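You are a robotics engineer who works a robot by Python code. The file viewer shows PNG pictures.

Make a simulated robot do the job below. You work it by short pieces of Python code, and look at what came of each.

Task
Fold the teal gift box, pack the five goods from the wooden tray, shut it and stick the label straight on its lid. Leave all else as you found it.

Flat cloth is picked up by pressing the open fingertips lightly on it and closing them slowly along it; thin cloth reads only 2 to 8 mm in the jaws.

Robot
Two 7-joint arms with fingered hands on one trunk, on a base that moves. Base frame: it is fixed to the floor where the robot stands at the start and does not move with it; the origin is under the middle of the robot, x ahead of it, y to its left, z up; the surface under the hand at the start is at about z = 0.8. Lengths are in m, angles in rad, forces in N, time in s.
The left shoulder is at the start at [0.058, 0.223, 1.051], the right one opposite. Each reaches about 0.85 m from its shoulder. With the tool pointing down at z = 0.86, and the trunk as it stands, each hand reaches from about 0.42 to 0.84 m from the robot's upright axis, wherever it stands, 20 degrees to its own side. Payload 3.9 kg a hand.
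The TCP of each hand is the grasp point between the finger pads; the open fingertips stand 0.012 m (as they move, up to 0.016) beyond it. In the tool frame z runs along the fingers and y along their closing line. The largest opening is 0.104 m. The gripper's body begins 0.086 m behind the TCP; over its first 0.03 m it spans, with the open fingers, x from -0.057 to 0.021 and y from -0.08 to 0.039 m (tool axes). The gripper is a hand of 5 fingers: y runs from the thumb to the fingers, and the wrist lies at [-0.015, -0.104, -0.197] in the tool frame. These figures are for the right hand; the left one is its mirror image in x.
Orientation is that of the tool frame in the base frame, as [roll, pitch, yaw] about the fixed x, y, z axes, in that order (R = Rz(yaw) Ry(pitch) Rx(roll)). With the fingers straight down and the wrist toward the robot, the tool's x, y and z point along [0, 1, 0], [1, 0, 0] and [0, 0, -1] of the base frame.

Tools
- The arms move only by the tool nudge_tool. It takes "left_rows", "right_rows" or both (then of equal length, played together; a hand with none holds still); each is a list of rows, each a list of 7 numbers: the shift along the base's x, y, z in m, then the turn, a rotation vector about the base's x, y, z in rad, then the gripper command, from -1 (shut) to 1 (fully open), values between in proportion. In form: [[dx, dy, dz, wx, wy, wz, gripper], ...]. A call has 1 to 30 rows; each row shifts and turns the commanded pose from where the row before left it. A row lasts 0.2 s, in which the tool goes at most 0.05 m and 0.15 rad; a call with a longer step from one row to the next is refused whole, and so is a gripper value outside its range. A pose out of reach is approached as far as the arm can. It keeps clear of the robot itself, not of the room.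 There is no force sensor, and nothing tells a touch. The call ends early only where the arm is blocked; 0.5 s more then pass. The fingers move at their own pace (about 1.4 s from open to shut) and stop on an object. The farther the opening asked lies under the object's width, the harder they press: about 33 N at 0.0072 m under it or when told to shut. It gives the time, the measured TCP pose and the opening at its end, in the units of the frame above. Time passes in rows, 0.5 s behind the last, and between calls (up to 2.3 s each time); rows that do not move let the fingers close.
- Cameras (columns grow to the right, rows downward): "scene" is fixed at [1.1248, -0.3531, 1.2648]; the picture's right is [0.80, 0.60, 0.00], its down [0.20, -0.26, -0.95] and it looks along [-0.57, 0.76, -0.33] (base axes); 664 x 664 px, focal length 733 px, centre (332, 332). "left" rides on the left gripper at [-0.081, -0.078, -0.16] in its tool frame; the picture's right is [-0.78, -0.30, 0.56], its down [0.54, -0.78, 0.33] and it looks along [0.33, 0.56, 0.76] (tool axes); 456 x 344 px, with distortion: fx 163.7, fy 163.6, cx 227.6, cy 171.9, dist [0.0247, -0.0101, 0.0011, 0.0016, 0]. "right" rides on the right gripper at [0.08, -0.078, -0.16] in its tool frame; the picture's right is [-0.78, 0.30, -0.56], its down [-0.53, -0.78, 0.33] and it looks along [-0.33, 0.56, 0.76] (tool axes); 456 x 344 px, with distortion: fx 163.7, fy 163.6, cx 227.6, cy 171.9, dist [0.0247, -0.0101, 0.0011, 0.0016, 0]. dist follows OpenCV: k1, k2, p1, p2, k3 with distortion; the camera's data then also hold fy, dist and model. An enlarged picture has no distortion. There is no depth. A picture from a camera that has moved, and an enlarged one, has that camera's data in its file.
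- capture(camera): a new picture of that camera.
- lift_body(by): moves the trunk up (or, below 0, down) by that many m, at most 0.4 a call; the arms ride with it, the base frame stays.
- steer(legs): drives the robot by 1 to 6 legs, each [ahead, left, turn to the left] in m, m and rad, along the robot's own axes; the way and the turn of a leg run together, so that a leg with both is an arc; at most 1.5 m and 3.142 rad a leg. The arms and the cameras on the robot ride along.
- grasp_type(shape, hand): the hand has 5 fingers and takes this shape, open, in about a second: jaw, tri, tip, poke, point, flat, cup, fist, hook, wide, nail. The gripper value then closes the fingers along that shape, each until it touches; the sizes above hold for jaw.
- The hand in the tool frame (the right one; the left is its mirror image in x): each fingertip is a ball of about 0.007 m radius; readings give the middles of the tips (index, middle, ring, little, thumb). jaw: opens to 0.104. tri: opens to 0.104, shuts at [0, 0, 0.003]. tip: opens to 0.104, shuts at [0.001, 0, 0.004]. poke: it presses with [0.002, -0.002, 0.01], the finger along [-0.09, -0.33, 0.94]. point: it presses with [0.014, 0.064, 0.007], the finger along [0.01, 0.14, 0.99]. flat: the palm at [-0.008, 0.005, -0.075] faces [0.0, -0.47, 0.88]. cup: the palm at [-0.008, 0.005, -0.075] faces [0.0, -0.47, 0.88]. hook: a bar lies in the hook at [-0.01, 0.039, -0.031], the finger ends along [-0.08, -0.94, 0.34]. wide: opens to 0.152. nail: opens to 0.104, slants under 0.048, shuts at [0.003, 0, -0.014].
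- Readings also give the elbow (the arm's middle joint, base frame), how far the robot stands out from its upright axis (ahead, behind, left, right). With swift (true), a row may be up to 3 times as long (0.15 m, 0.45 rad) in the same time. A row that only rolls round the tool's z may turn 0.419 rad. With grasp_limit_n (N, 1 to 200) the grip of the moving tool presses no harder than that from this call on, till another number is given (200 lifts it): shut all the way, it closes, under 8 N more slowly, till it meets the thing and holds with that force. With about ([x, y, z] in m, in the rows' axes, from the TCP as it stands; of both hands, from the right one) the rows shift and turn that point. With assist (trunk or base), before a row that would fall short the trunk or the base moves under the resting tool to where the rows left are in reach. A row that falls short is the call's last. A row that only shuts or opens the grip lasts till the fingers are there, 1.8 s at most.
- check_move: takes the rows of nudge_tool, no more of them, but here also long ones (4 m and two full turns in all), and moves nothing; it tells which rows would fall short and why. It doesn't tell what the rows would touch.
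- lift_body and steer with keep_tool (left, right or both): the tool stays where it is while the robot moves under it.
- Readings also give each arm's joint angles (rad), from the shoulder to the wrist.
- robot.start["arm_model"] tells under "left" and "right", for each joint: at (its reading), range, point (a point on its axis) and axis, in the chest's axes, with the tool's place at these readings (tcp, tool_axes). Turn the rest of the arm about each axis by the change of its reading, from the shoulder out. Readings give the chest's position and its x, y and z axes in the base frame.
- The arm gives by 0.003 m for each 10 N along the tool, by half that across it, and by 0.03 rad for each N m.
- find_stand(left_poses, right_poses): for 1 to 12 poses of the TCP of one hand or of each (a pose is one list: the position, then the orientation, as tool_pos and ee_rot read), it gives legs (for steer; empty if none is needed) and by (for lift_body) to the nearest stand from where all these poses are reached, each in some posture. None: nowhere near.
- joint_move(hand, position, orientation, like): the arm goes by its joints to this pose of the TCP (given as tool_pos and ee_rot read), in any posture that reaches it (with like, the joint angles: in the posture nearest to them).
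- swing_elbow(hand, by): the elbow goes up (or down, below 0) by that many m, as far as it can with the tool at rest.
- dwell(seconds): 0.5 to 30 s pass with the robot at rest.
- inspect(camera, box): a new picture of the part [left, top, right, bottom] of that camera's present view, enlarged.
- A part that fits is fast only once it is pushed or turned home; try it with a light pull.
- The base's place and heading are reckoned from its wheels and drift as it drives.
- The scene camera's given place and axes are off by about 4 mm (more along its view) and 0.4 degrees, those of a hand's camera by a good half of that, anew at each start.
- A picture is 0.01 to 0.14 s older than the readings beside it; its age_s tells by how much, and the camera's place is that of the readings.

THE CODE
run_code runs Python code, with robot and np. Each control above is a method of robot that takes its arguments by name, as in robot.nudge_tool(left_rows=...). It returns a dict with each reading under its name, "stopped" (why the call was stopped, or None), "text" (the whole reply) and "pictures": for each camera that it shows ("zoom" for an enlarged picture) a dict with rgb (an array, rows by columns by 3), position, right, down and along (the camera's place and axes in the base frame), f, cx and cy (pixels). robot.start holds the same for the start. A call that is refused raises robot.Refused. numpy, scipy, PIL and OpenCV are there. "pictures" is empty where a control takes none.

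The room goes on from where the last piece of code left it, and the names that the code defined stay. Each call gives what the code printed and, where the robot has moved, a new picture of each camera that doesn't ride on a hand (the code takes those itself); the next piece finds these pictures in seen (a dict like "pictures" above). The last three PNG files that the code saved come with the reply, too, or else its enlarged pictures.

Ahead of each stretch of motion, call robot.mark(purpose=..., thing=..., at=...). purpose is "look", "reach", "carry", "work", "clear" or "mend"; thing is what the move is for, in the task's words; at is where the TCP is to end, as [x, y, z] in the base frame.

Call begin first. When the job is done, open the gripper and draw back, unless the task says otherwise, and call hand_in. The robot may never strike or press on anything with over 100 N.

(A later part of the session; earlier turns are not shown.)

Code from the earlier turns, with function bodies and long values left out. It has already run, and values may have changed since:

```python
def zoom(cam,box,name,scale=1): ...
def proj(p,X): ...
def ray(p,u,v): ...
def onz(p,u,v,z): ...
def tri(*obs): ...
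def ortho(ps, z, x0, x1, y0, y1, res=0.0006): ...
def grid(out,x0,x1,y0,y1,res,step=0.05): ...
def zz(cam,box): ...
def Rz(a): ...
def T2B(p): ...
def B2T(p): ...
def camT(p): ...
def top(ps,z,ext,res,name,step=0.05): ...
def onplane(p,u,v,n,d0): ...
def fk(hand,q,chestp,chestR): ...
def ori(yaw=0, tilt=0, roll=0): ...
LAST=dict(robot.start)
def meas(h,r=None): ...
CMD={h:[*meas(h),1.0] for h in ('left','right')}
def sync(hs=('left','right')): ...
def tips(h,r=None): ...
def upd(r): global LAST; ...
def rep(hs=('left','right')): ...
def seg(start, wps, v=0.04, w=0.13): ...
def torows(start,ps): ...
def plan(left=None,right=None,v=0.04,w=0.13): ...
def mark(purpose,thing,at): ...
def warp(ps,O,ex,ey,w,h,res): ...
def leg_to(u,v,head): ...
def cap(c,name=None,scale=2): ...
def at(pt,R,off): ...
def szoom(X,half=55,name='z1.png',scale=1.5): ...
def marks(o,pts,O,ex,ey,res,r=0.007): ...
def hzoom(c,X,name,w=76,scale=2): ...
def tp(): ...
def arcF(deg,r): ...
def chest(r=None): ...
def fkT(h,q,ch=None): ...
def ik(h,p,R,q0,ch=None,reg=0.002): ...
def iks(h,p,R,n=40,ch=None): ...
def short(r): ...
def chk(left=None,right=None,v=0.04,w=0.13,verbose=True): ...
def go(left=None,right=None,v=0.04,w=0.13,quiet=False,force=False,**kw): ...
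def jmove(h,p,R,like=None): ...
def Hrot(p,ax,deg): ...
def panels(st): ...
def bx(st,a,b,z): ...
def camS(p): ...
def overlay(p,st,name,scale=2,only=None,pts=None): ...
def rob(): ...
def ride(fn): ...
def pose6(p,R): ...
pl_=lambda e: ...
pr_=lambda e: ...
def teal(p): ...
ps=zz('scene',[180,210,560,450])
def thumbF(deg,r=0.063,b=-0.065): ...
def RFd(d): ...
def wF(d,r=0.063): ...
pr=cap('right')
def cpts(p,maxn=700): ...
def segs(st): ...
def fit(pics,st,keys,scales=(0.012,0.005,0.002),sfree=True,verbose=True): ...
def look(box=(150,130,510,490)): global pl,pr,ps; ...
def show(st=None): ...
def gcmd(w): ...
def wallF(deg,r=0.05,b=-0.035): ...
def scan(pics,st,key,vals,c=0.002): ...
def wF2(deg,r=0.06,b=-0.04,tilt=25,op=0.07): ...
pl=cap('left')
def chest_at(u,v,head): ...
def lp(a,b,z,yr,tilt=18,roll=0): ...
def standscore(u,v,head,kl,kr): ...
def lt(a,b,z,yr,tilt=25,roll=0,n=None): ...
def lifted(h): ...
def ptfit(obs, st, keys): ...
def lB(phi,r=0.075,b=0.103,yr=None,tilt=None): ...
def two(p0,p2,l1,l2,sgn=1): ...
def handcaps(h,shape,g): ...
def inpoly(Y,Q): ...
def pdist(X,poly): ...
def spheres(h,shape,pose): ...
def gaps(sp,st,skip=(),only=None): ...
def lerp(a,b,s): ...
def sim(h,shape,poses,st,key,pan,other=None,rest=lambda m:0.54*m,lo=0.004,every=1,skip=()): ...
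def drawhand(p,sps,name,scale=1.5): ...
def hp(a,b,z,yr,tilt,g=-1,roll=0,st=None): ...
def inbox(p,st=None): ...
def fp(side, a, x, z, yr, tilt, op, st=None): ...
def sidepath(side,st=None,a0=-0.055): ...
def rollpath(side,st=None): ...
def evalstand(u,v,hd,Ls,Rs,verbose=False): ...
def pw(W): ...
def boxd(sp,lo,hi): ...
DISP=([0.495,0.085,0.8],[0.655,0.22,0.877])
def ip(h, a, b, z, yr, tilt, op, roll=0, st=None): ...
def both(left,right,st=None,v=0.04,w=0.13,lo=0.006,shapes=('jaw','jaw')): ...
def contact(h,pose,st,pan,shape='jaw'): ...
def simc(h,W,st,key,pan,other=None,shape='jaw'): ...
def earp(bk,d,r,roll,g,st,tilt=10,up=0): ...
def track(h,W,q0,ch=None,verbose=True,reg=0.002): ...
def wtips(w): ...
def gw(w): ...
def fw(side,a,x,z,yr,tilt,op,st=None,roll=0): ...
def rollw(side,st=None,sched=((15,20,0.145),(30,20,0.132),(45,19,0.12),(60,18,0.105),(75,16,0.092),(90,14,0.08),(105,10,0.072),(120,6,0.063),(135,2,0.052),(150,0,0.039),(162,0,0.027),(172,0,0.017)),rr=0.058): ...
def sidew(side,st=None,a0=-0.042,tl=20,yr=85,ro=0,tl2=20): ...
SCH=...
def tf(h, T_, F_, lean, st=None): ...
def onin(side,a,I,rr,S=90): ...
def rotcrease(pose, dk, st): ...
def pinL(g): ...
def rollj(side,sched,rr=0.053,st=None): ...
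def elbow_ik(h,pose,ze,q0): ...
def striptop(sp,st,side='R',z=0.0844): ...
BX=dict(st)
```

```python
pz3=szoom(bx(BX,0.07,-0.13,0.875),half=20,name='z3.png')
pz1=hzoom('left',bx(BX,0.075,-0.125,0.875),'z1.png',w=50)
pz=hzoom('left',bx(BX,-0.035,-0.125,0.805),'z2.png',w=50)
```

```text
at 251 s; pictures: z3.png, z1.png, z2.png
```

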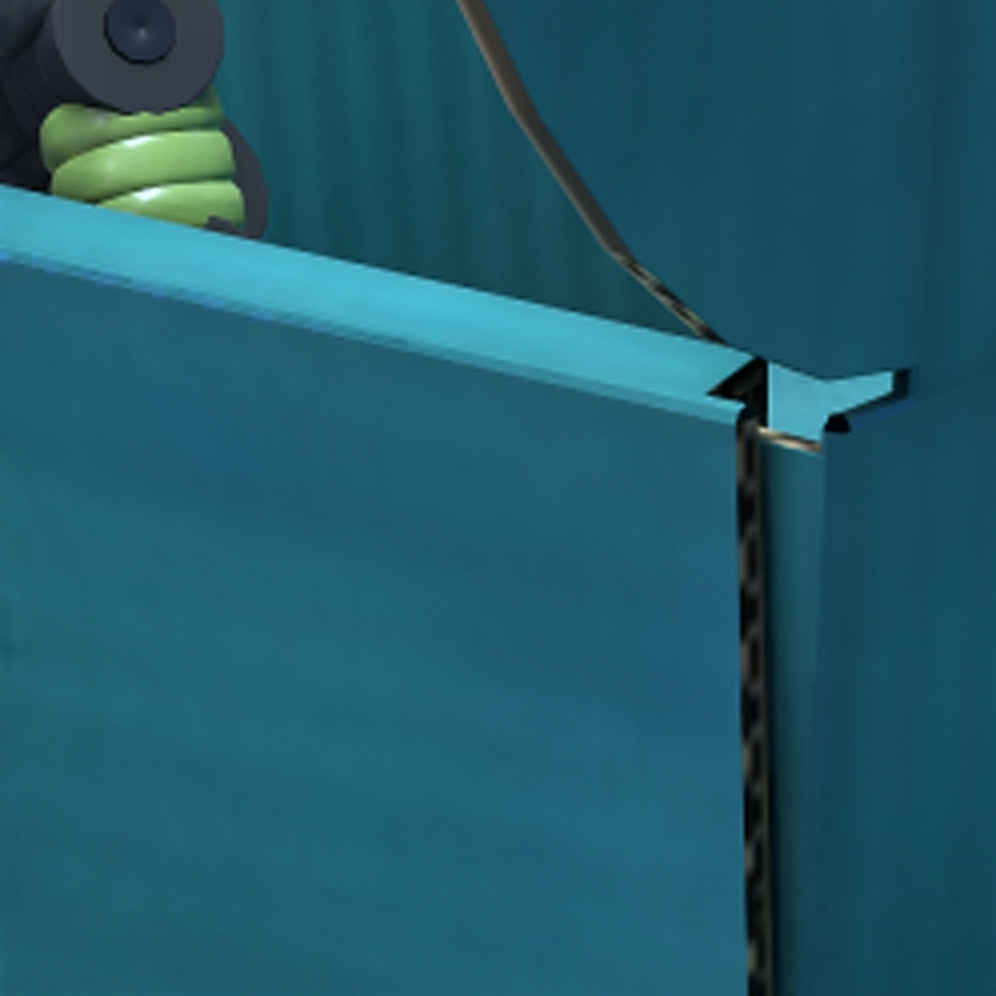

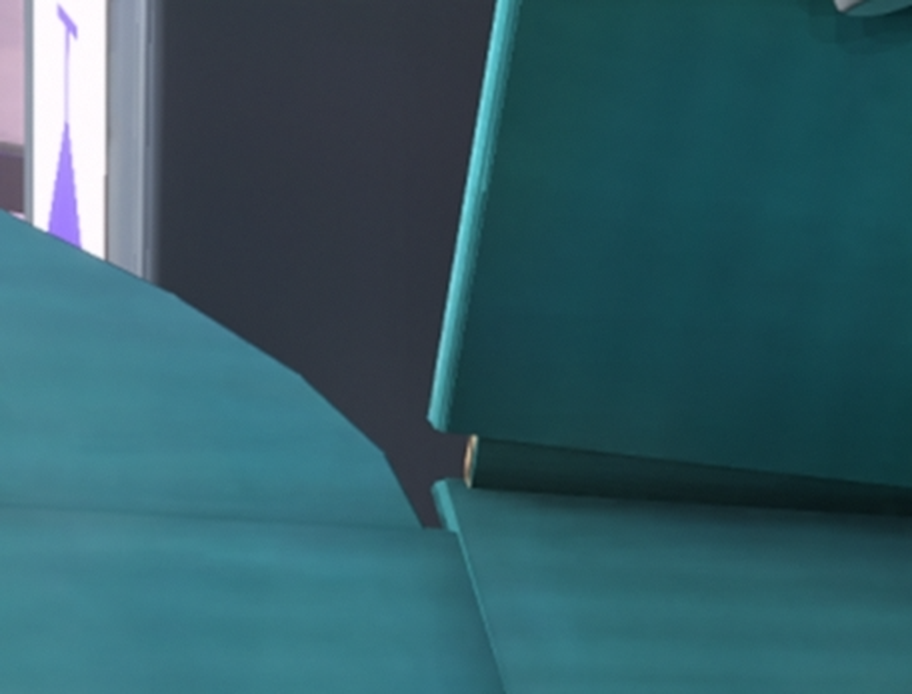

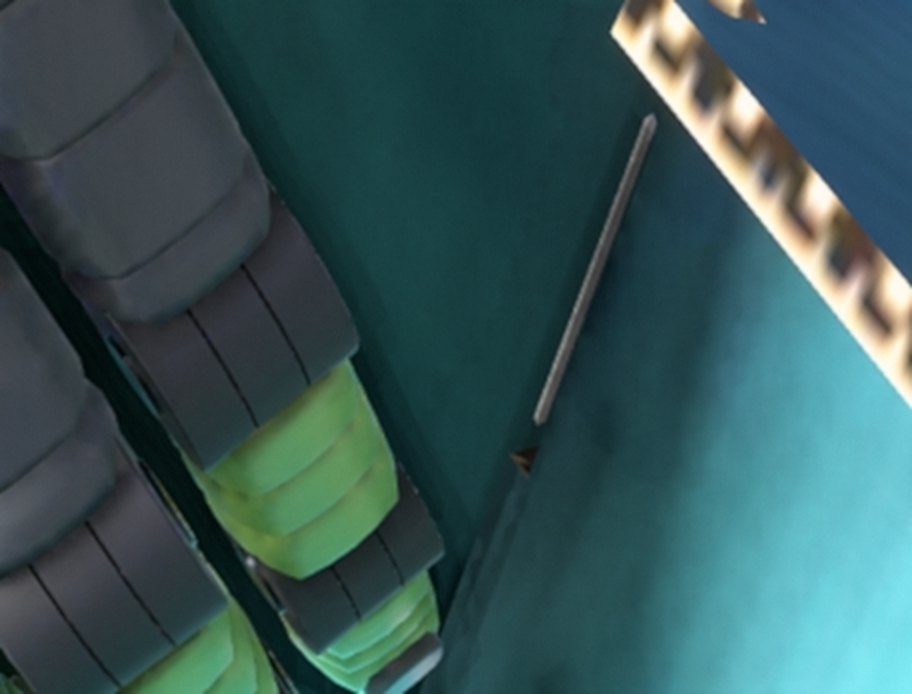

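```python
go(right=[(CMD['right'][0]-[0,0,0.004],None,-1,2),(None,None,-1,2)])
print([inbox(x) for x in tips('right')])
pz3=szoom(bx(BX,0.07,-0.13,0.875),half=20,name='z3.png')
pz=hzoom('left',bx(BX,0.045,-0.125,0.805),'z2.png',w=50)
```

```text
t 251.9 stopped: None
right pos [0.4634 0.4643 0.8217] err mm [-1.9  3.5 14.7] rot err [ 0.018  0.029 -0.002] w 0.0103 elbow [0.08 0.23 1.01] q [ 1.62  0.42 -1.6   1.57  1.37 -0.62 -0.75]
[array([-0.0137, -0.1134,  0.8156]), array([-6.000e-04, -1.126e-01,  8.254e-01]), array([ 0.0103, -0.1117,  0.8379]), array([ 0.0166, -0.1125,  0.856 ]), array([-0.0102, -0.1317,  0.8202])]
at 252 s; pictures: scene, z3.png, z2.png
```

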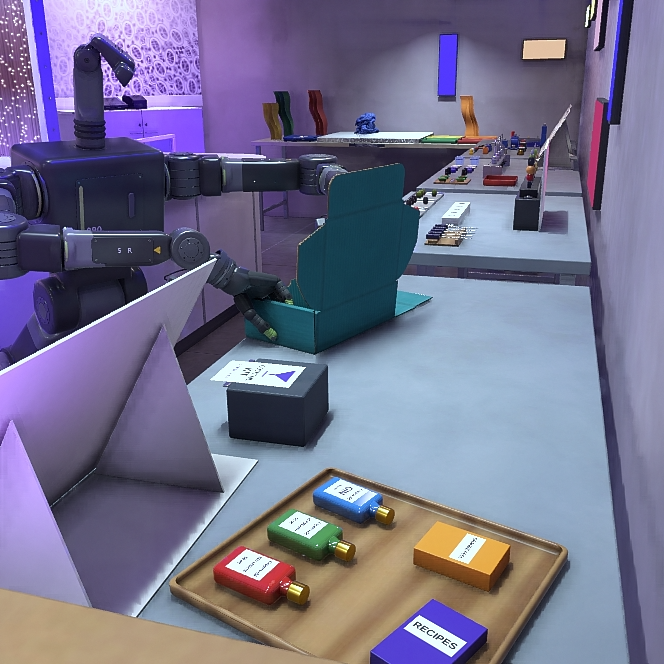

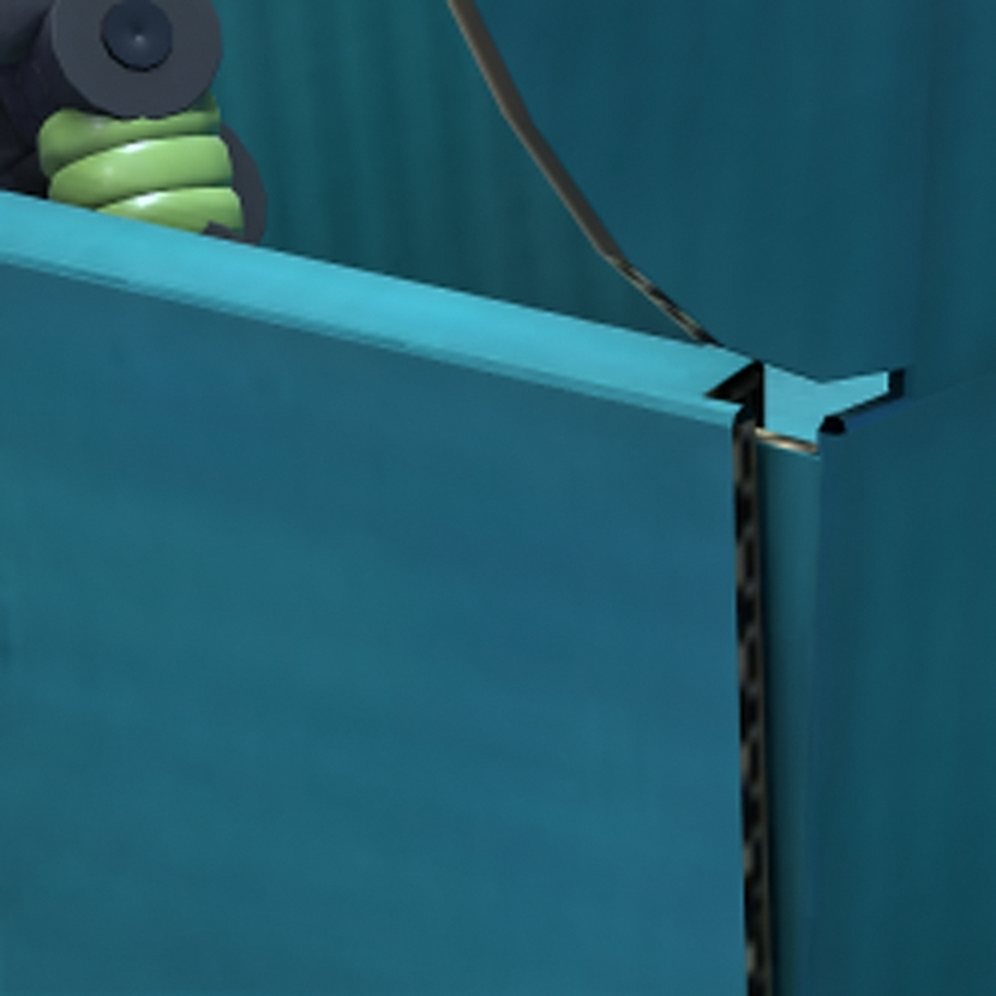

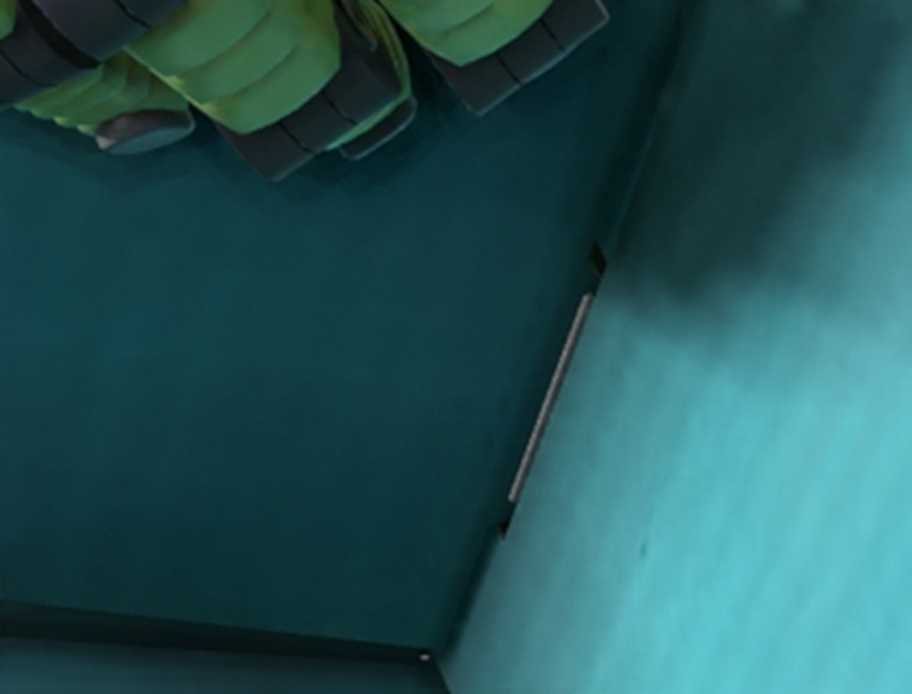

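```python
pm,Rm=meas('right')
go(right=[hp(-0.0085,-0.1245,0.826,92,0,-1,-33)+(2,),(None,None,gcmd(0.022),2)])
print([inbox(x) for x in tips('right')])
pz3=szoom(bx(BX,0.07,-0.13,0.875),half=20,name='z3.png')
pz=hzoom('left',bx(BX,0.045,-0.125,0.805),'z2.png',w=50)
pz1=hzoom('left',bx(BX,-0.03,-0.125,0.83),'z1.png',w=110)
```

```text
t 253.7 stopped: None
right pos [0.4644 0.4608 0.8267] err mm [-0.3 -1.3  0.7] rot err [-0.003 -0.001 -0.003] w 0.0224 elbow [0.09 0.23 1.03] q [ 1.65  0.41 -1.6   1.53  1.47 -0.66 -0.8 ]
[array([-0.0113, -0.1096,  0.8198]), array([ 0.0033, -0.1082,  0.8295]), array([ 0.0144, -0.1064,  0.8415]), array([ 0.0192, -0.1032,  0.8601]), array([-0.0073, -0.1438,  0.8251])]
at 254 s; pictures: scene, z3.png, z2.png, z1.png
```

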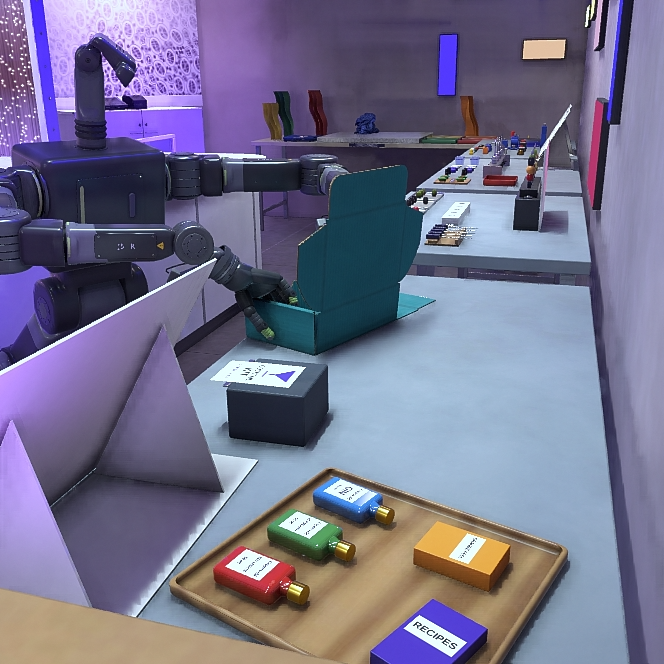

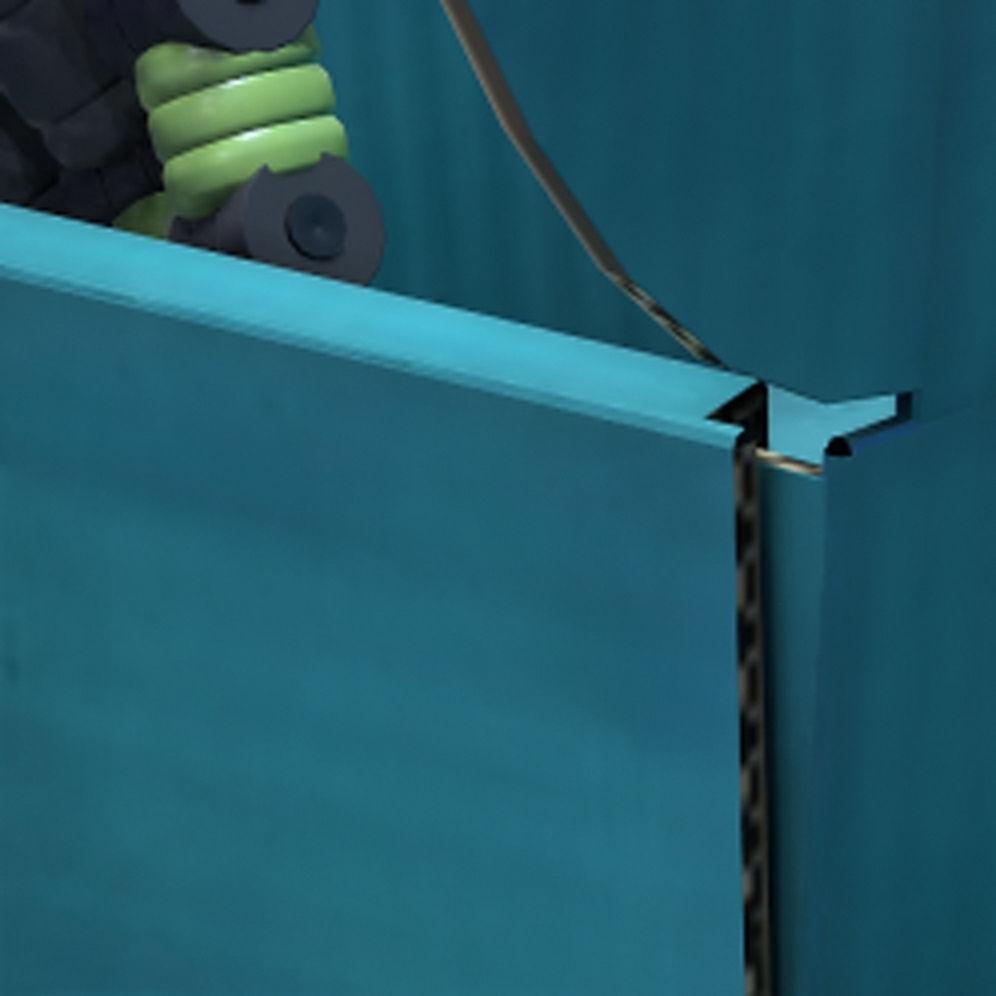

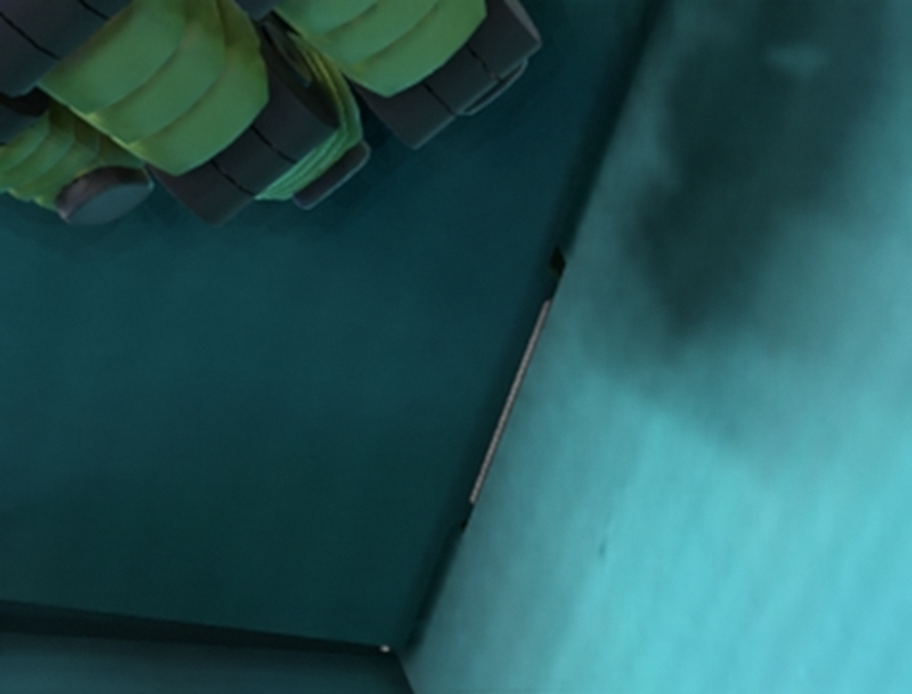

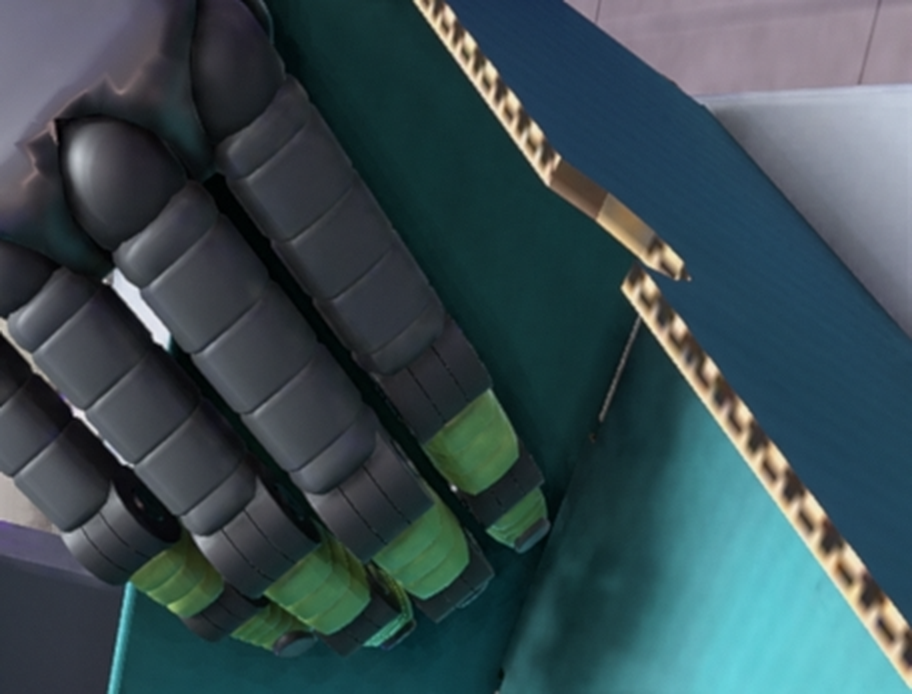

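```python
look(); BX=fit([pl,pr,ps],dict(BX,IR=180,SR=90,eFR=90,eBR=90),['u','v','yaw','F','Bk'],scales=(0.004,0.002),sfree=False); BX['eBL']=100
def carry(pose,st0,st1):
    Q_=Rz(np.radians(st1['yaw']-st0['yaw'])); return (bx(st1,0,0,0)+Q_@(pose[0]-bx(st0,0,0,0)),Q_@pose[1],pose[2])
B3=dict(BX,u=0.497,v=0.48,yaw=24)
gR=(meas('right')[0],CMD['right'][1],-1); gR3=carry(gR,BX,B3)
holdR=hp(-0.012,-0.02,0.805,52,0.5,1,st=B3)
print({k:(round(v[0]*1000),str(v[1])) for k,v in gaps(spheres('right','jaw',(holdR[0]+[0,0,0.0095],holdR[1],1)),B3).items() if v[0]<0.025})
GW=gw(0.007)
EFL=[hp(a,-b,z,-yr,tl,GW,st=B3) for a,b,z,yr,tl in ((-0.155,-0.20,0.84,72,25),(-0.14,-0.185,0.83,75,25),(-0.115,-0.182,0.83,76,25),(-0.088,-0.174,0.83,78,25),(-0.062,-0.162,0.83,80,25),(-0.04,-0.143,0.83,82,25),(-0.03,-0.121,0.83,85,25),(-0.033,-0.10,0.829,88,25),(-0.043,-0.085,0.828,90,25),(-0.053,-0.078,0.825,90,25))]
SWL=sidew('L',B3,a0=-0.05,yr=94,tl=18,ro=-12); RWL=rollw('L',B3,sched=SCH,rr=0.055)
pressL=hp(0.005,0.126,0.822,-92,0,-1,36,st=B3)
for s_ in ((-0.092,0.48,0),(-0.10,0.45,8),(-0.11,0.42,15),(-0.12,0.45,10)):
    print(s_); evalstand(*s_,EFL,[gR3,holdR]); evalstand(*s_,SWL+RWL+[pressL],[gR])
```

```text
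{'u': 0.5196, 'v': 0.5723, 'yaw': -21.5, 'F': 82.7, 'Bk': 85.2} inliers [0.43, 0.58, 0.58] scene off [ 0.2 -0.  -0.3]
{'base': (0, 'tt'), 'back': (22, 't3'), 'table': (3, 'tt')}
(-0.092, 0.48, 0)
(-0.092, 0.48, 0) left err 0.017 q2 0.88..1.28 q4 1.86..2.48 q5 0.76..1.76 q6 -0.55..-0.39 q7 -0.45..0.50 | right err 0.000 q2 0.42..0.59 q4 1.23..1.29 q5 1.65..1.83 q6 -1.21..-1.08 q7 -1.77..-0.56
(-0.092, 0.48, 0) left err 0.000 q2 0.75..1.55 q4 1.67..2.06 q5 0.73..2.60 q6 -1.12..-0.77 q7 -1.54..-0.02 | right err 0.000 q2 0.55..0.55 q4 1.89..1.89 q5 0.80..0.80 q6 -0.93..-0.93 q7 0.15..0.15
(-0.1, 0.45, 8)
(-0.1, 0.45, 8) left err 0.000 q2 0.72..1.20 q4 1.69..2.42 q5 0.94..1.93 q6 -0.57..-0.41 q7 -0.68..0.35 | right err 0.000 q2 0.57..0.75 q4 1.37..1.39 q5 1.63..1.84 q6 -1.13..-1.03 q7 -1.68..-0.46
(-0.1, 0.45, 8) left err 0.000 q2 0.58..1.30 q4 1.46..1.92 q5 0.84..2.48 q6 -1.26..-0.86 q7 -1.47..-0.17 | right err 0.000 q2 0.65..0.65 q4 1.95..1.95 q5 0.75..0.75 q6 -1.00..-1.00 q7 0.24..0.24
(-0.11, 0.42, 15)
(-0.11, 0.42, 15) left err 0.000 q2 0.56..1.10 q4 1.50..2.27 q5 1.23..2.02 q6 -0.71..-0.42 q7 -0.85..0.08 | right err 0.000 q2 0.68..0.89 q4 1.45..1.45 q5 1.61..1.84 q6 -1.06..-0.99 q7 -1.62..-0.38
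(-0.11, 0.42, 15) left err 0.000 q2 0.41..1.06 q4 1.21..1.77 q5 0.98..2.38 q6 -1.41..-0.79 q7 -1.47..-0.33 | right err 0.000 q2 0.72..0.72 q4 1.97..1.97 q5 0.72..0.72 q6 -1.04..-1.04 q7 0.30..0.30
(-0.12, 0.45, 10)
(-0.12, 0.45, 10) left err 0.000 q2 0.62..1.10 q4 1.56..2.33 q5 1.03..1.96 q6 -0.63..-0.42 q7 -0.75..0.26 | right err 0.000 q2 0.58..0.76 q4 1.30..1.33 q5 1.65..1.85 q6 -1.15..-1.04 q7 -1.72..-0.51
(-0.12, 0.45, 10) left err 0.000 q2 0.47..1.18 q4 1.35..1.81 q5 0.89..2.42 q6 -1.30..-0.84 q7 -1.44..-0.23 | right err 0.000 q2 0.68..0.68 q4 1.90..1.90 q5 0.77..0.77 q6 -0.96..-0.96 q7 0.21..0.21
at 254 s; pictures: 598_zoom.png
```

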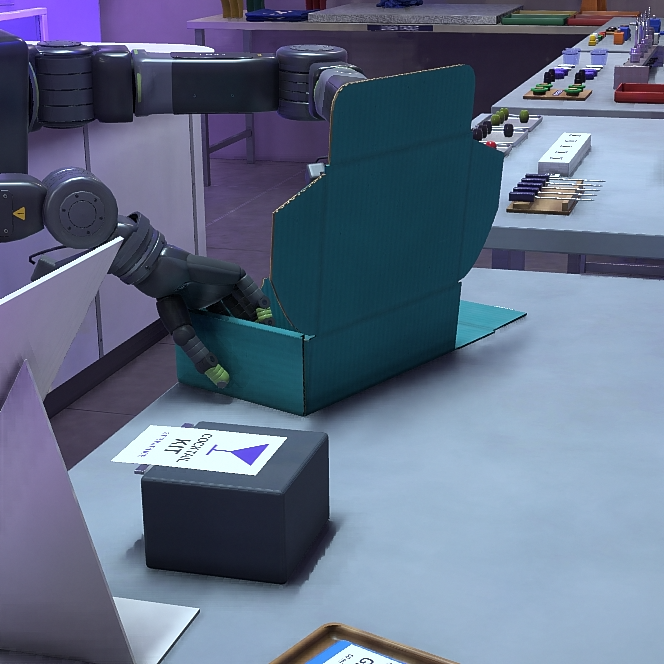

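```python
pL,RL=CMD['left'][0],CMD['left'][1]
park=(np.array([0.42,0.654,0.97]),ori(-85,15),GW)
Lp=[(pL-RL[:,2]*0.05,None,gw(0.035)),(pL-RL[:,2]*0.09+[0,0,0.02],None,gw(0.035)),park]
both(Lp,None,shapes=('wide','jaw'))
mark('clear','rear-left ear of the gift box',park[0])
go(Lp,[(None,None,gcmd(0.012),2),(None,None,-1,3)],grasp_limit_n=25)
mark('carry','gift box, turned so that its left panel overhangs',gR3[0])
r=ride(lambda:robot.steer(legs=[leg_to(-0.11,0.42,15)],keep_tool='right')); CMD['right']=[*meas('right'),-1]; rep(); sync()
look(); st=fit([pl,pr,ps],BX,['u','v','yaw','F','Bk'],scales=(0.01,0.005,0.002),sfree=False); show(st)
```

```text
0 hands 121 {'l': {}} 
1 hands 118 {'l': {}} 
2 hands 124 {'l': {}} 
3 hands 131 {'l': {}} 
4 hands 131 {'l': {}} 
5 hands 129 {'l': {}} 
6 hands 127 {'l': {}} 
7 hands 128 {'l': {}} 
8 hands 130 {'l': {}} 
9 hands 133 {'l': {}} 
t 256.2 stopped: None
left pos [0.4225 0.6519 0.9703] err mm [ 2.5 -2.1  0.3] rot err [-0.004 -0.001  0.005] w 0.0092 elbow [0.32 1.08 1.07] q [ 1.82  1.27 -1.4   2.06  1.9  -0.89 -0.23]
right pos [0.4644 0.4601 0.8278] err mm [-0.3 -2.   1.8] rot err [-0.003  0.001 -0.   ] w 0.0044 elbow [0.08 0.23 1.02] q [ 1.64  0.41 -1.6   1.52  1.48 -0.66 -0.81]
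(np.float64(-0.11173372058608325), np.float64(0.4318594976192964), np.float64(14.950425502980217)) None []
t 263.1 stopped: None
left pos [0.2861 0.7427 0.9709] err mm [ 4.7 -0.5  0.9] rot err [ 0.001 -0.003  0.001] w 0.0071 elbow [-0.08  0.99  1.07] q [ 1.87  1.27 -1.45  2.05  1.92 -0.88 -0.24]
right pos [0.4625 0.4723 0.8263] err mm [0. 0. 0.] rot err [0. 0. 0.] w 0.0041 elbow [0.3  0.1  1.02] q [ 1.6   0.73 -1.57  1.98  0.71 -1.05  0.28]
{'u': 0.5293, 'v': 0.5768, 'yaw': -27.0, 'F': 70.0, 'Bk': 85.2} inliers [0.27, 0.62, 0.73] scene off [ 0.3  0.  -0.2]
at 263 s; pictures: scene, z1.png, z2.png, z3.png
```

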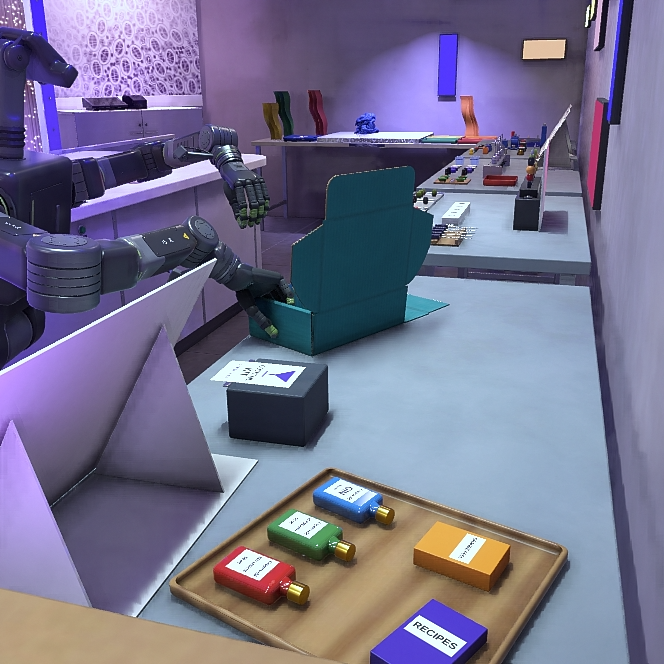

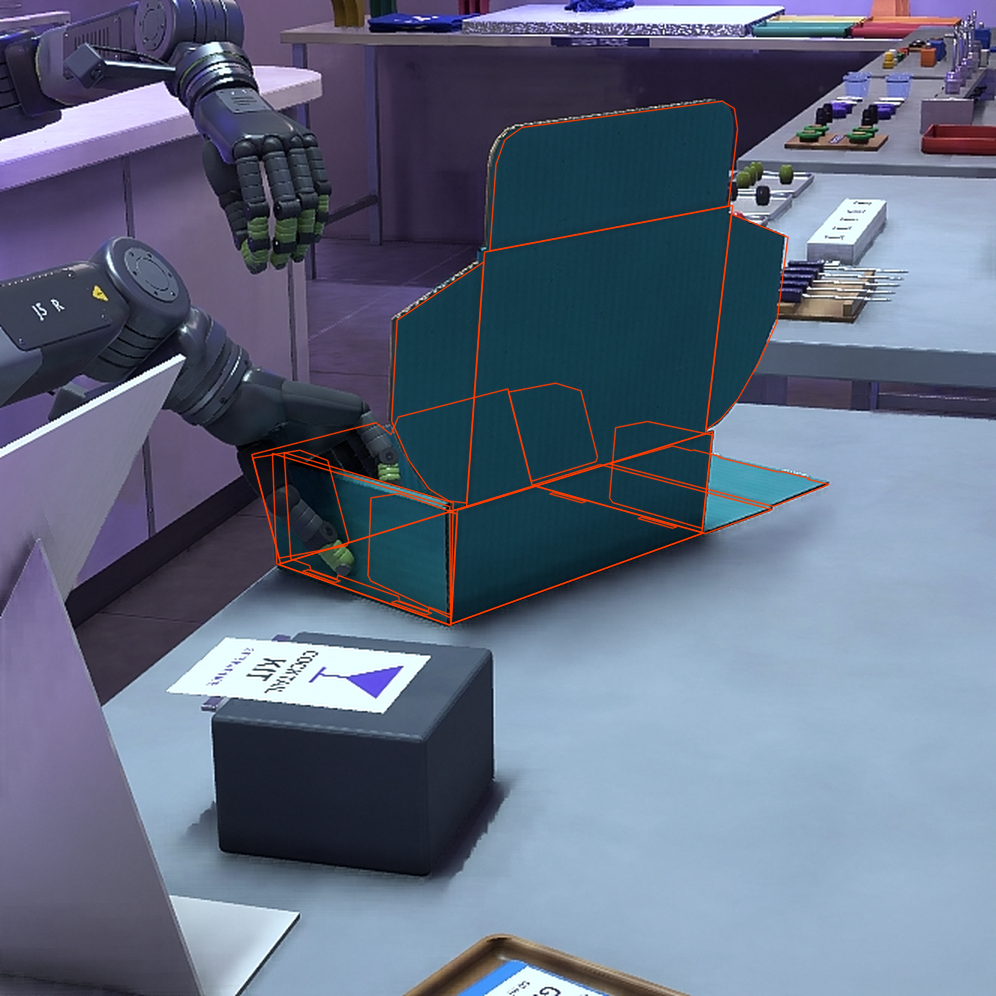

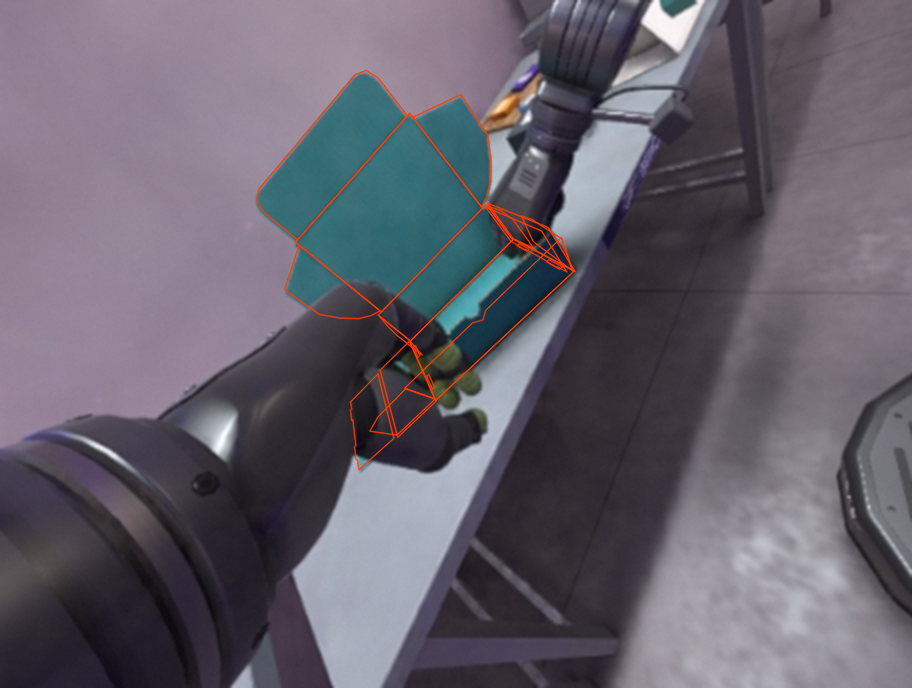

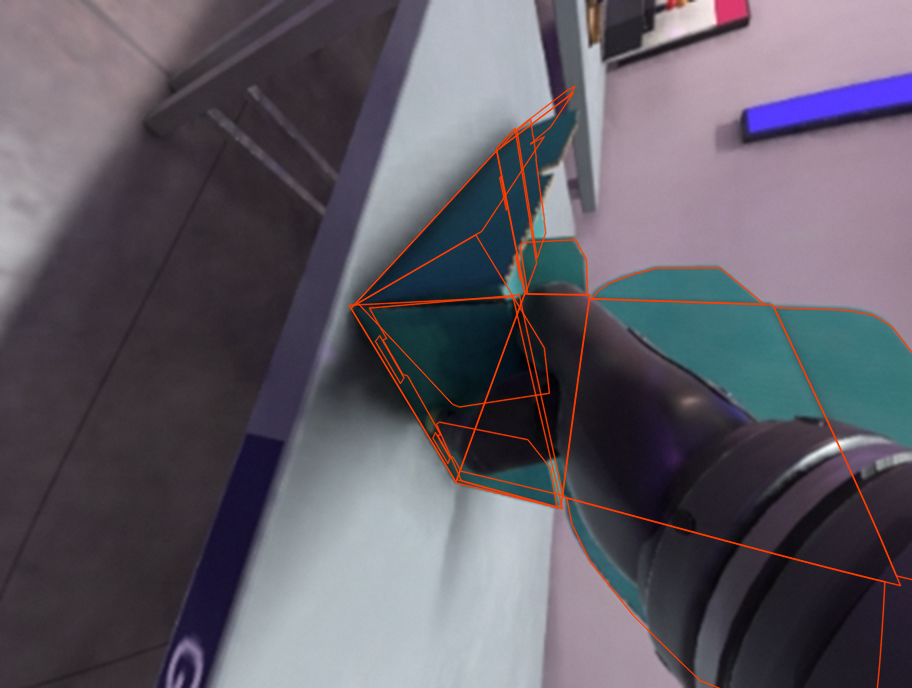

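```python
BX=dict(st,F=84); gR=(CMD['right'][0]+[0,0,0.002],CMD['right'][1],-1)
B3=dict(BX,u=0.497,v=0.48,yaw=24)
Rp=[carry(gR,BX,{k:BX[k]+(B3[k]-BX[k])*s for k in('u','v','yaw')})+(1,) for s in np.linspace(0.1,1,10)]
Q=track('right',Rp[::3],LAST['right_joint angles']); print(boxd(spheres('right','jaw',Rp[-1]),*DISP))
go([hp(-0.15,0.225,0.93,-68,20,GW,st=B3)+(10,)],Rp)
look(); st=fit([pl,pr,ps],B3,['u','v','yaw','Bk'],scales=(0.012,0.005,0.002),sfree=False); st['F']=scan([pl,pr,ps],st,'F',np.arange(76,95,1.)); show(st)
```

```text
[ 1.61  0.79 -1.58  1.97  0.79 -0.94  0.14] 0.0 elbow [0.29 0.08 1.02]
[ 1.62  0.95 -1.58  1.87  1.23 -0.68 -0.49] 0.0 elbow [0.27 0.04 1.03]
[ 1.48  0.98 -1.38  1.66  1.76 -0.78 -1.28] 0.0 elbow [0.26 0.03 1.01]
[ 1.43  0.91 -1.25  1.38  2.04 -1.07 -1.81] 0.0 elbow [0.27 0.04 0.99]
(47, 'cam')
t 266.4 stopped: None
left pos [0.2682 0.6223 0.9295] err mm [-0.2 -2.2 -0.5] rot err [-0.     0.007  0.001] w 0.0071 elbow [-0.04  0.98  1.07] q [ 1.81  1.13 -1.54  2.33  1.42 -0.65  0.28]
right pos [0.5385 0.3614 0.8267] err mm [ 2.3 -1.  -1.6] rot err [ 0.001  0.    -0.   ] w 0.0036 elbow [0.27 0.05 1.02] q [ 1.55  0.93 -1.43  1.38  2.15 -1.01 -1.86]
{'u': 0.4976, 'v': 0.4802, 'yaw': 22.9, 'Bk': 86.4} inliers [0.46, 0.56, 0.63] scene off [0.4 0.1 0. ]
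F [(80.0, 31), (84.0, 15), (84.0, 16)] all 83.0
at 266 s; pictures: scene, z1.png, z2.png, z3.png
```

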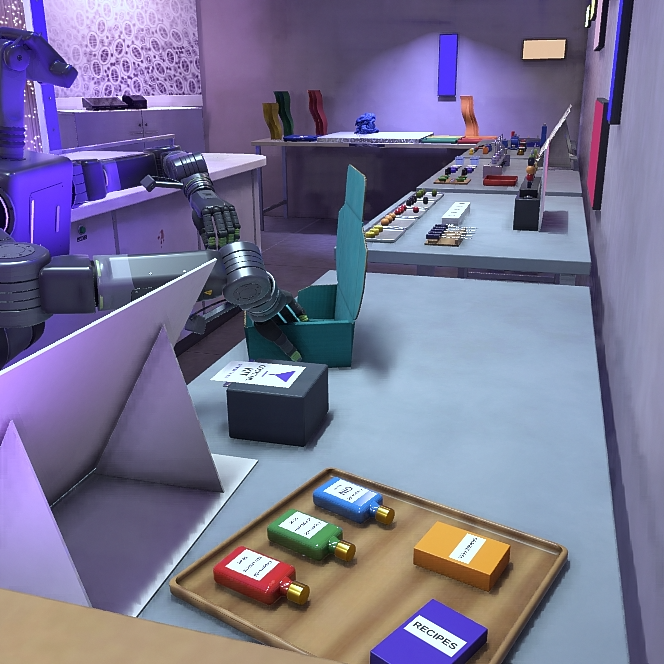

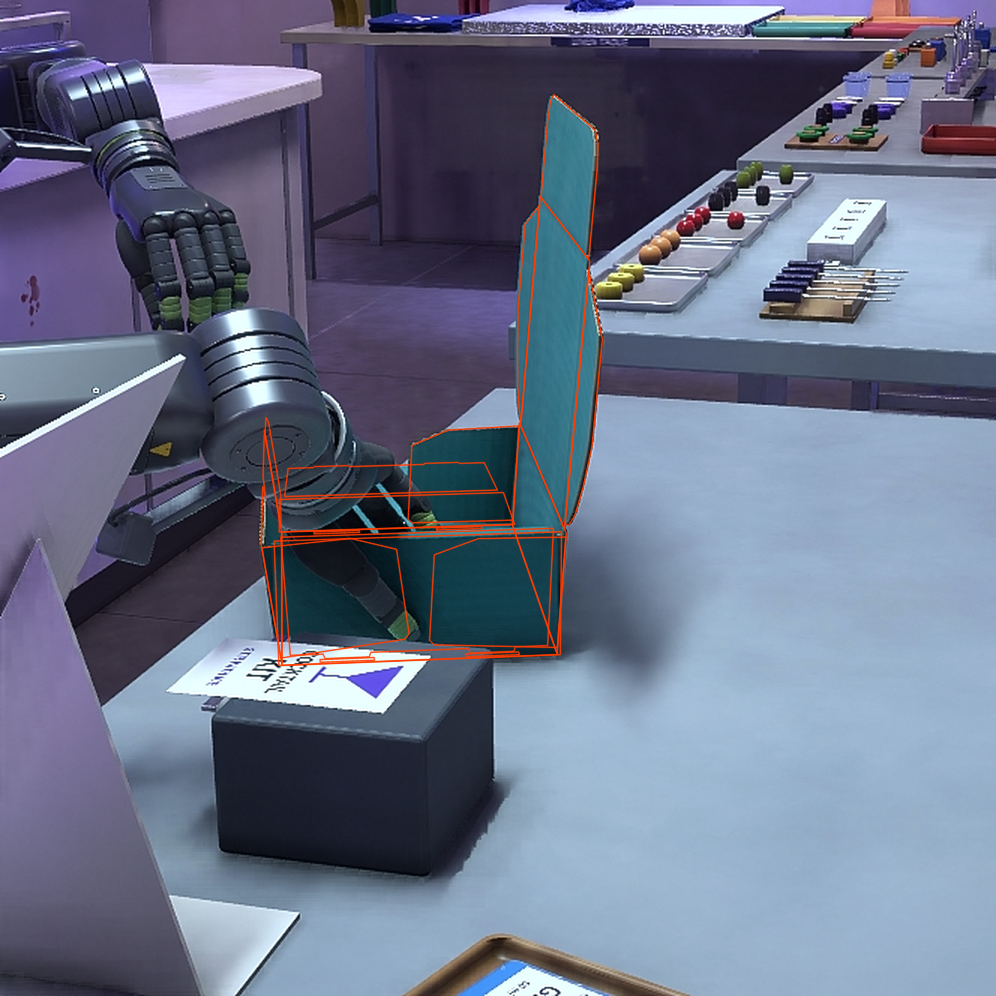

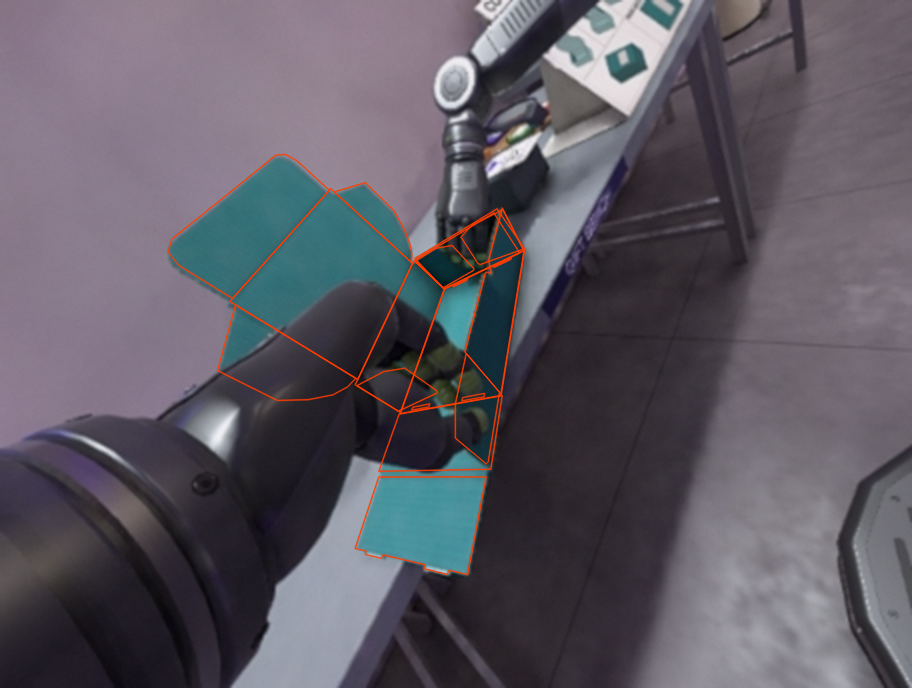

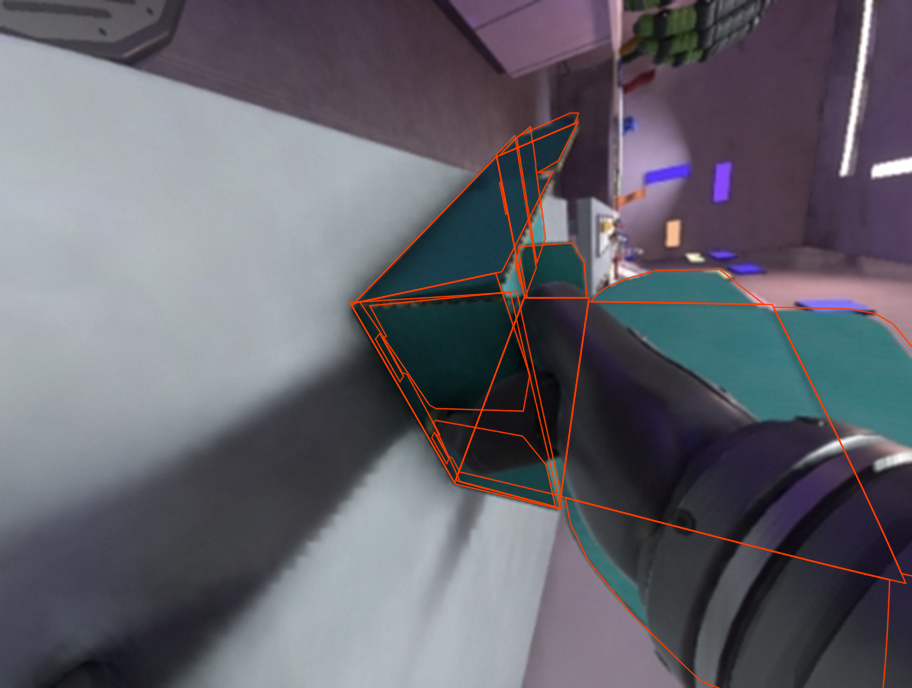

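```python
BX=dict(st,eBL=95)
holdR=hp(-0.01,-0.047,0.805,52,0.5,1)
Rp=[(None,None,gcmd(0.035),1),hp(-0.025,-0.126,0.87,92,0,gcmd(0.04),-26),hp(-0.02,-0.115,0.905,84,0,gcmd(0.06),-16),hp(-0.012,-0.06,0.905,60,0.5,1,-3),hp(-0.01,-0.047,0.86,52,0.5,1),hp(-0.01,-0.047,0.82,52,0.5,1),holdR+(2,)]
EFL=[hp(a,-b,z,-yr,tl,GW) for a,b,z,yr,tl in ((-0.15,-0.205,0.845,72,25),(-0.137,-0.185,0.83,75,25),(-0.113,-0.182,0.83,76,25),(-0.087,-0.174,0.83,78,25),(-0.062,-0.162,0.83,80,25),(-0.04,-0.143,0.83,82,25),(-0.03,-0.121,0.83,85,25),(-0.033,-0.10,0.829,88,25),(-0.043,-0.085,0.828,90,25),(-0.052,-0.078,0.825,90,25))]
both(EFL[:1],Rp,shapes=('wide','jaw'),lo=0.008)
oth=spheres('right','jaw',(holdR[0]+[0,0,0.0095],holdR[1],1))
for F_ in (83,90): simc('left',EFL,dict(BX,F=F_),'eFL','earFL',oth,shape='wide')
track('left',EFL,LAST['left_joint angles']);
```

```text
0 hands 292 {'l': {}, 'r': {'earFR': (7, 'palm'), 'outR': (5, 'palm'), 'inR': (2, 'palm')}} 
1 hands 284 {'l': {}, 'r': {}} 
2 hands 279 {'l': {}, 'r': {}} 
3 hands 275 {'l': {}, 'r': {}} 
4 hands 271 {'l': {}, 'r': {}} 
5 hands 257 {'l': {}, 'r': {}} 
6 hands 244 {'l': {}, 'r': {}} 
7 hands 233 {'l': {}, 'r': {}} 
8 hands 224 {'l': {}, 'r': {}} 
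9 hands 222 {'l': {}, 'r': {}} 
10 hands 222 {'l': {}, 'r': {}} 
11 hands 224 {'l': {}, 'r': {'base': (6, 'tt')}} 
12 hands 224 {'l': {}, 'r': {'base': (-2, 'tt'), 'table': (1, 'tt')}} 
13 hands 224 {'l': {}, 'r': {'base': (-9, 'tt'), 'table': (-7, 'tt')}} 
1 eFL 10 f3 1 {} ('f3', np.float64(0.058), np.float64(0.071)) 
2 eFL 34 f3 0 {} ('f3', np.float64(0.057), np.float64(0.075)) 
3 eFL 58 f3 1 {} ('f3', np.float64(0.066), np.float64(0.072)) 
4 eFL 80 f1 1 {} ('f1', np.float64(0.044), np.float64(0.038)) 
5 eFL 102 f0 1 {} ('f0', np.float64(0.044), np.float64(0.038)) 
6 eFL 122 f0 2 {'earBL': (-9, 'f3')} ('f0', np.float64(0.057), np.float64(0.037)) 
7 eFL 138 f0 1 {} ('f0', np.float64(0.065), np.float64(0.036)) 
8 eFL 154 f0 2 {} ('f0', np.float64(0.068), np.float64(0.036)) 
9 eFL 162 t0 0 {} ('t0', np.float64(0.067), np.float64(0.017)) 
1 eFL 0 f3 0 {} ('f3', np.float64(0.06), np.float64(0.067)) 
2 eFL 26 f3 2 {} ('f3', np.float64(0.056), np.float64(0.071)) 
3 eFL 50 f3 0 {} ('f3', np.float64(0.06), np.float64(0.071)) 
4 eFL 78 f1 1 {} ('f1', np.float64(0.039), np.float64(0.042)) 
5 eFL 104 f0 1 {} ('f0', np.float64(0.039), np.float64(0.043)) 
6 eFL 124 f0 1 {'earBL': (-9, 'f3')} ('f0', np.float64(0.053), np.float64(0.043)) 
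7 eFL 142 f0 1 {} ('f0', np.float64(0.061), np.float64(0.042)) 
8 eFL 158 f0 2 {} ('f0', np.float64(0.065), np.float64(0.041)) 
9 eFL 168 f0 1 {} ('f0', np.float64(0.056), np.float64(0.068)) 
[ 1.57  1.1  -1.66  2.24  1.28 -0.35  0.1 ] 0.0 elbow [-0.03  0.97  1.03]
[ 1.57  1.01 -1.69  2.14  1.41 -0.32 -0.06] 0.0 elbow [-0.    0.97  1.02]
[ 1.54  0.97 -1.63  2.04  1.64 -0.35 -0.3 ] 0.0 elbow [0.01 0.96 1.01]
[ 1.48  0.91 -1.53  1.91  1.83 -0.43 -0.53] 0.0 elbow [0.03 0.95 1.  ]
[ 1.44  0.83 -1.46  1.78  1.94 -0.52 -0.67] 0.0 elbow [0.05 0.94 0.99]
[ 1.43  0.73 -1.42  1.64  2.01 -0.59 -0.77] 0.0 elbow [0.07 0.92 0.98]
[ 1.43  0.64 -1.39  1.54  2.05 -0.65 -0.85] 0.0 elbow [0.09 0.9  0.97]
[ 1.43  0.58 -1.38  1.48  2.07 -0.69 -0.89] 0.0 elbow [0.11 0.89 0.97]
[ 1.43  0.54 -1.38  1.48  2.07 -0.7  -0.9 ] 0.0 elbow [0.12 0.88 0.97]
[ 1.43  0.54 -1.4   1.51  2.04 -0.67 -0.86] 0.0 elbow [0.12 0.88 0.97]
at 266 s; pictures: none, as the robot has not moved
```

```python
import inspect as _i
print(BX)
print(len(EFL)); pw(EFL)
try:
    pw(Rp)
except Exception as e: print(e)
```

```text
{'u': np.float64(0.49759853703806656), 'v': np.float64(0.4802277174511413), 'yaw': np.float64(22.914318044113493), 'F': 83.0, 'eFL': 0, 'eFR': 90, 'Bk': np.float64(86.38764881158636), 'Lid': -1, 'DL': 0, 'eBL': 95, 'eBR': 90, 'SR': 90, 'IR': 180}
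10
[-0.15   0.205  0.845] yr -72 tilt 25 g -0.91 ()
[-0.137  0.185  0.83 ] yr -75 tilt 25 g -0.91 ()
[-0.113  0.182  0.83 ] yr -76 tilt 25 g -0.91 ()
[-0.087  0.174  0.83 ] yr -78 tilt 25 g -0.91 ()
[-0.062  0.162  0.83 ] yr -80 tilt 25 g -0.91 ()
[-0.04   0.143  0.83 ] yr -82 tilt 25 g -0.91 ()
[-0.03   0.121  0.83 ] yr -85 tilt 25 g -0.91 ()
[-0.033  0.1    0.829] yr -88 tilt 25 g -0.91 ()
[-0.043  0.085  0.828] yr -90 tilt 25 g -0.91 ()
[-0.052  0.078  0.825] yr -90 tilt 25 g -0.91 ()
'NoneType' object is not subscriptable
at 266 s; pictures: none, as the robot has not moved
```

```python
print(Rp if not isinstance(Rp,list) else len(Rp))
print(holdR)
for h in ('left','right'):
    p,R=meas(h); print(h,inbox(p,BX).round(3),CMD[h][2])
look(); show()
```

```text
7
(array([0.5066873 , 0.43304303, 0.805     ]), array([[-0.9655377 ,  0.26025332,  0.0022712 ],
       [ 0.26026323,  0.96550094,  0.0084258 ],
       [ 0.        ,  0.00872654, -0.99996192]]), 1)
left [-0.156  0.22   0.93 ] -0.9078947368421053
right [-0.009 -0.125  0.827] -1.0
at 266 s; pictures: z1.png, z2.png, z3.png
```

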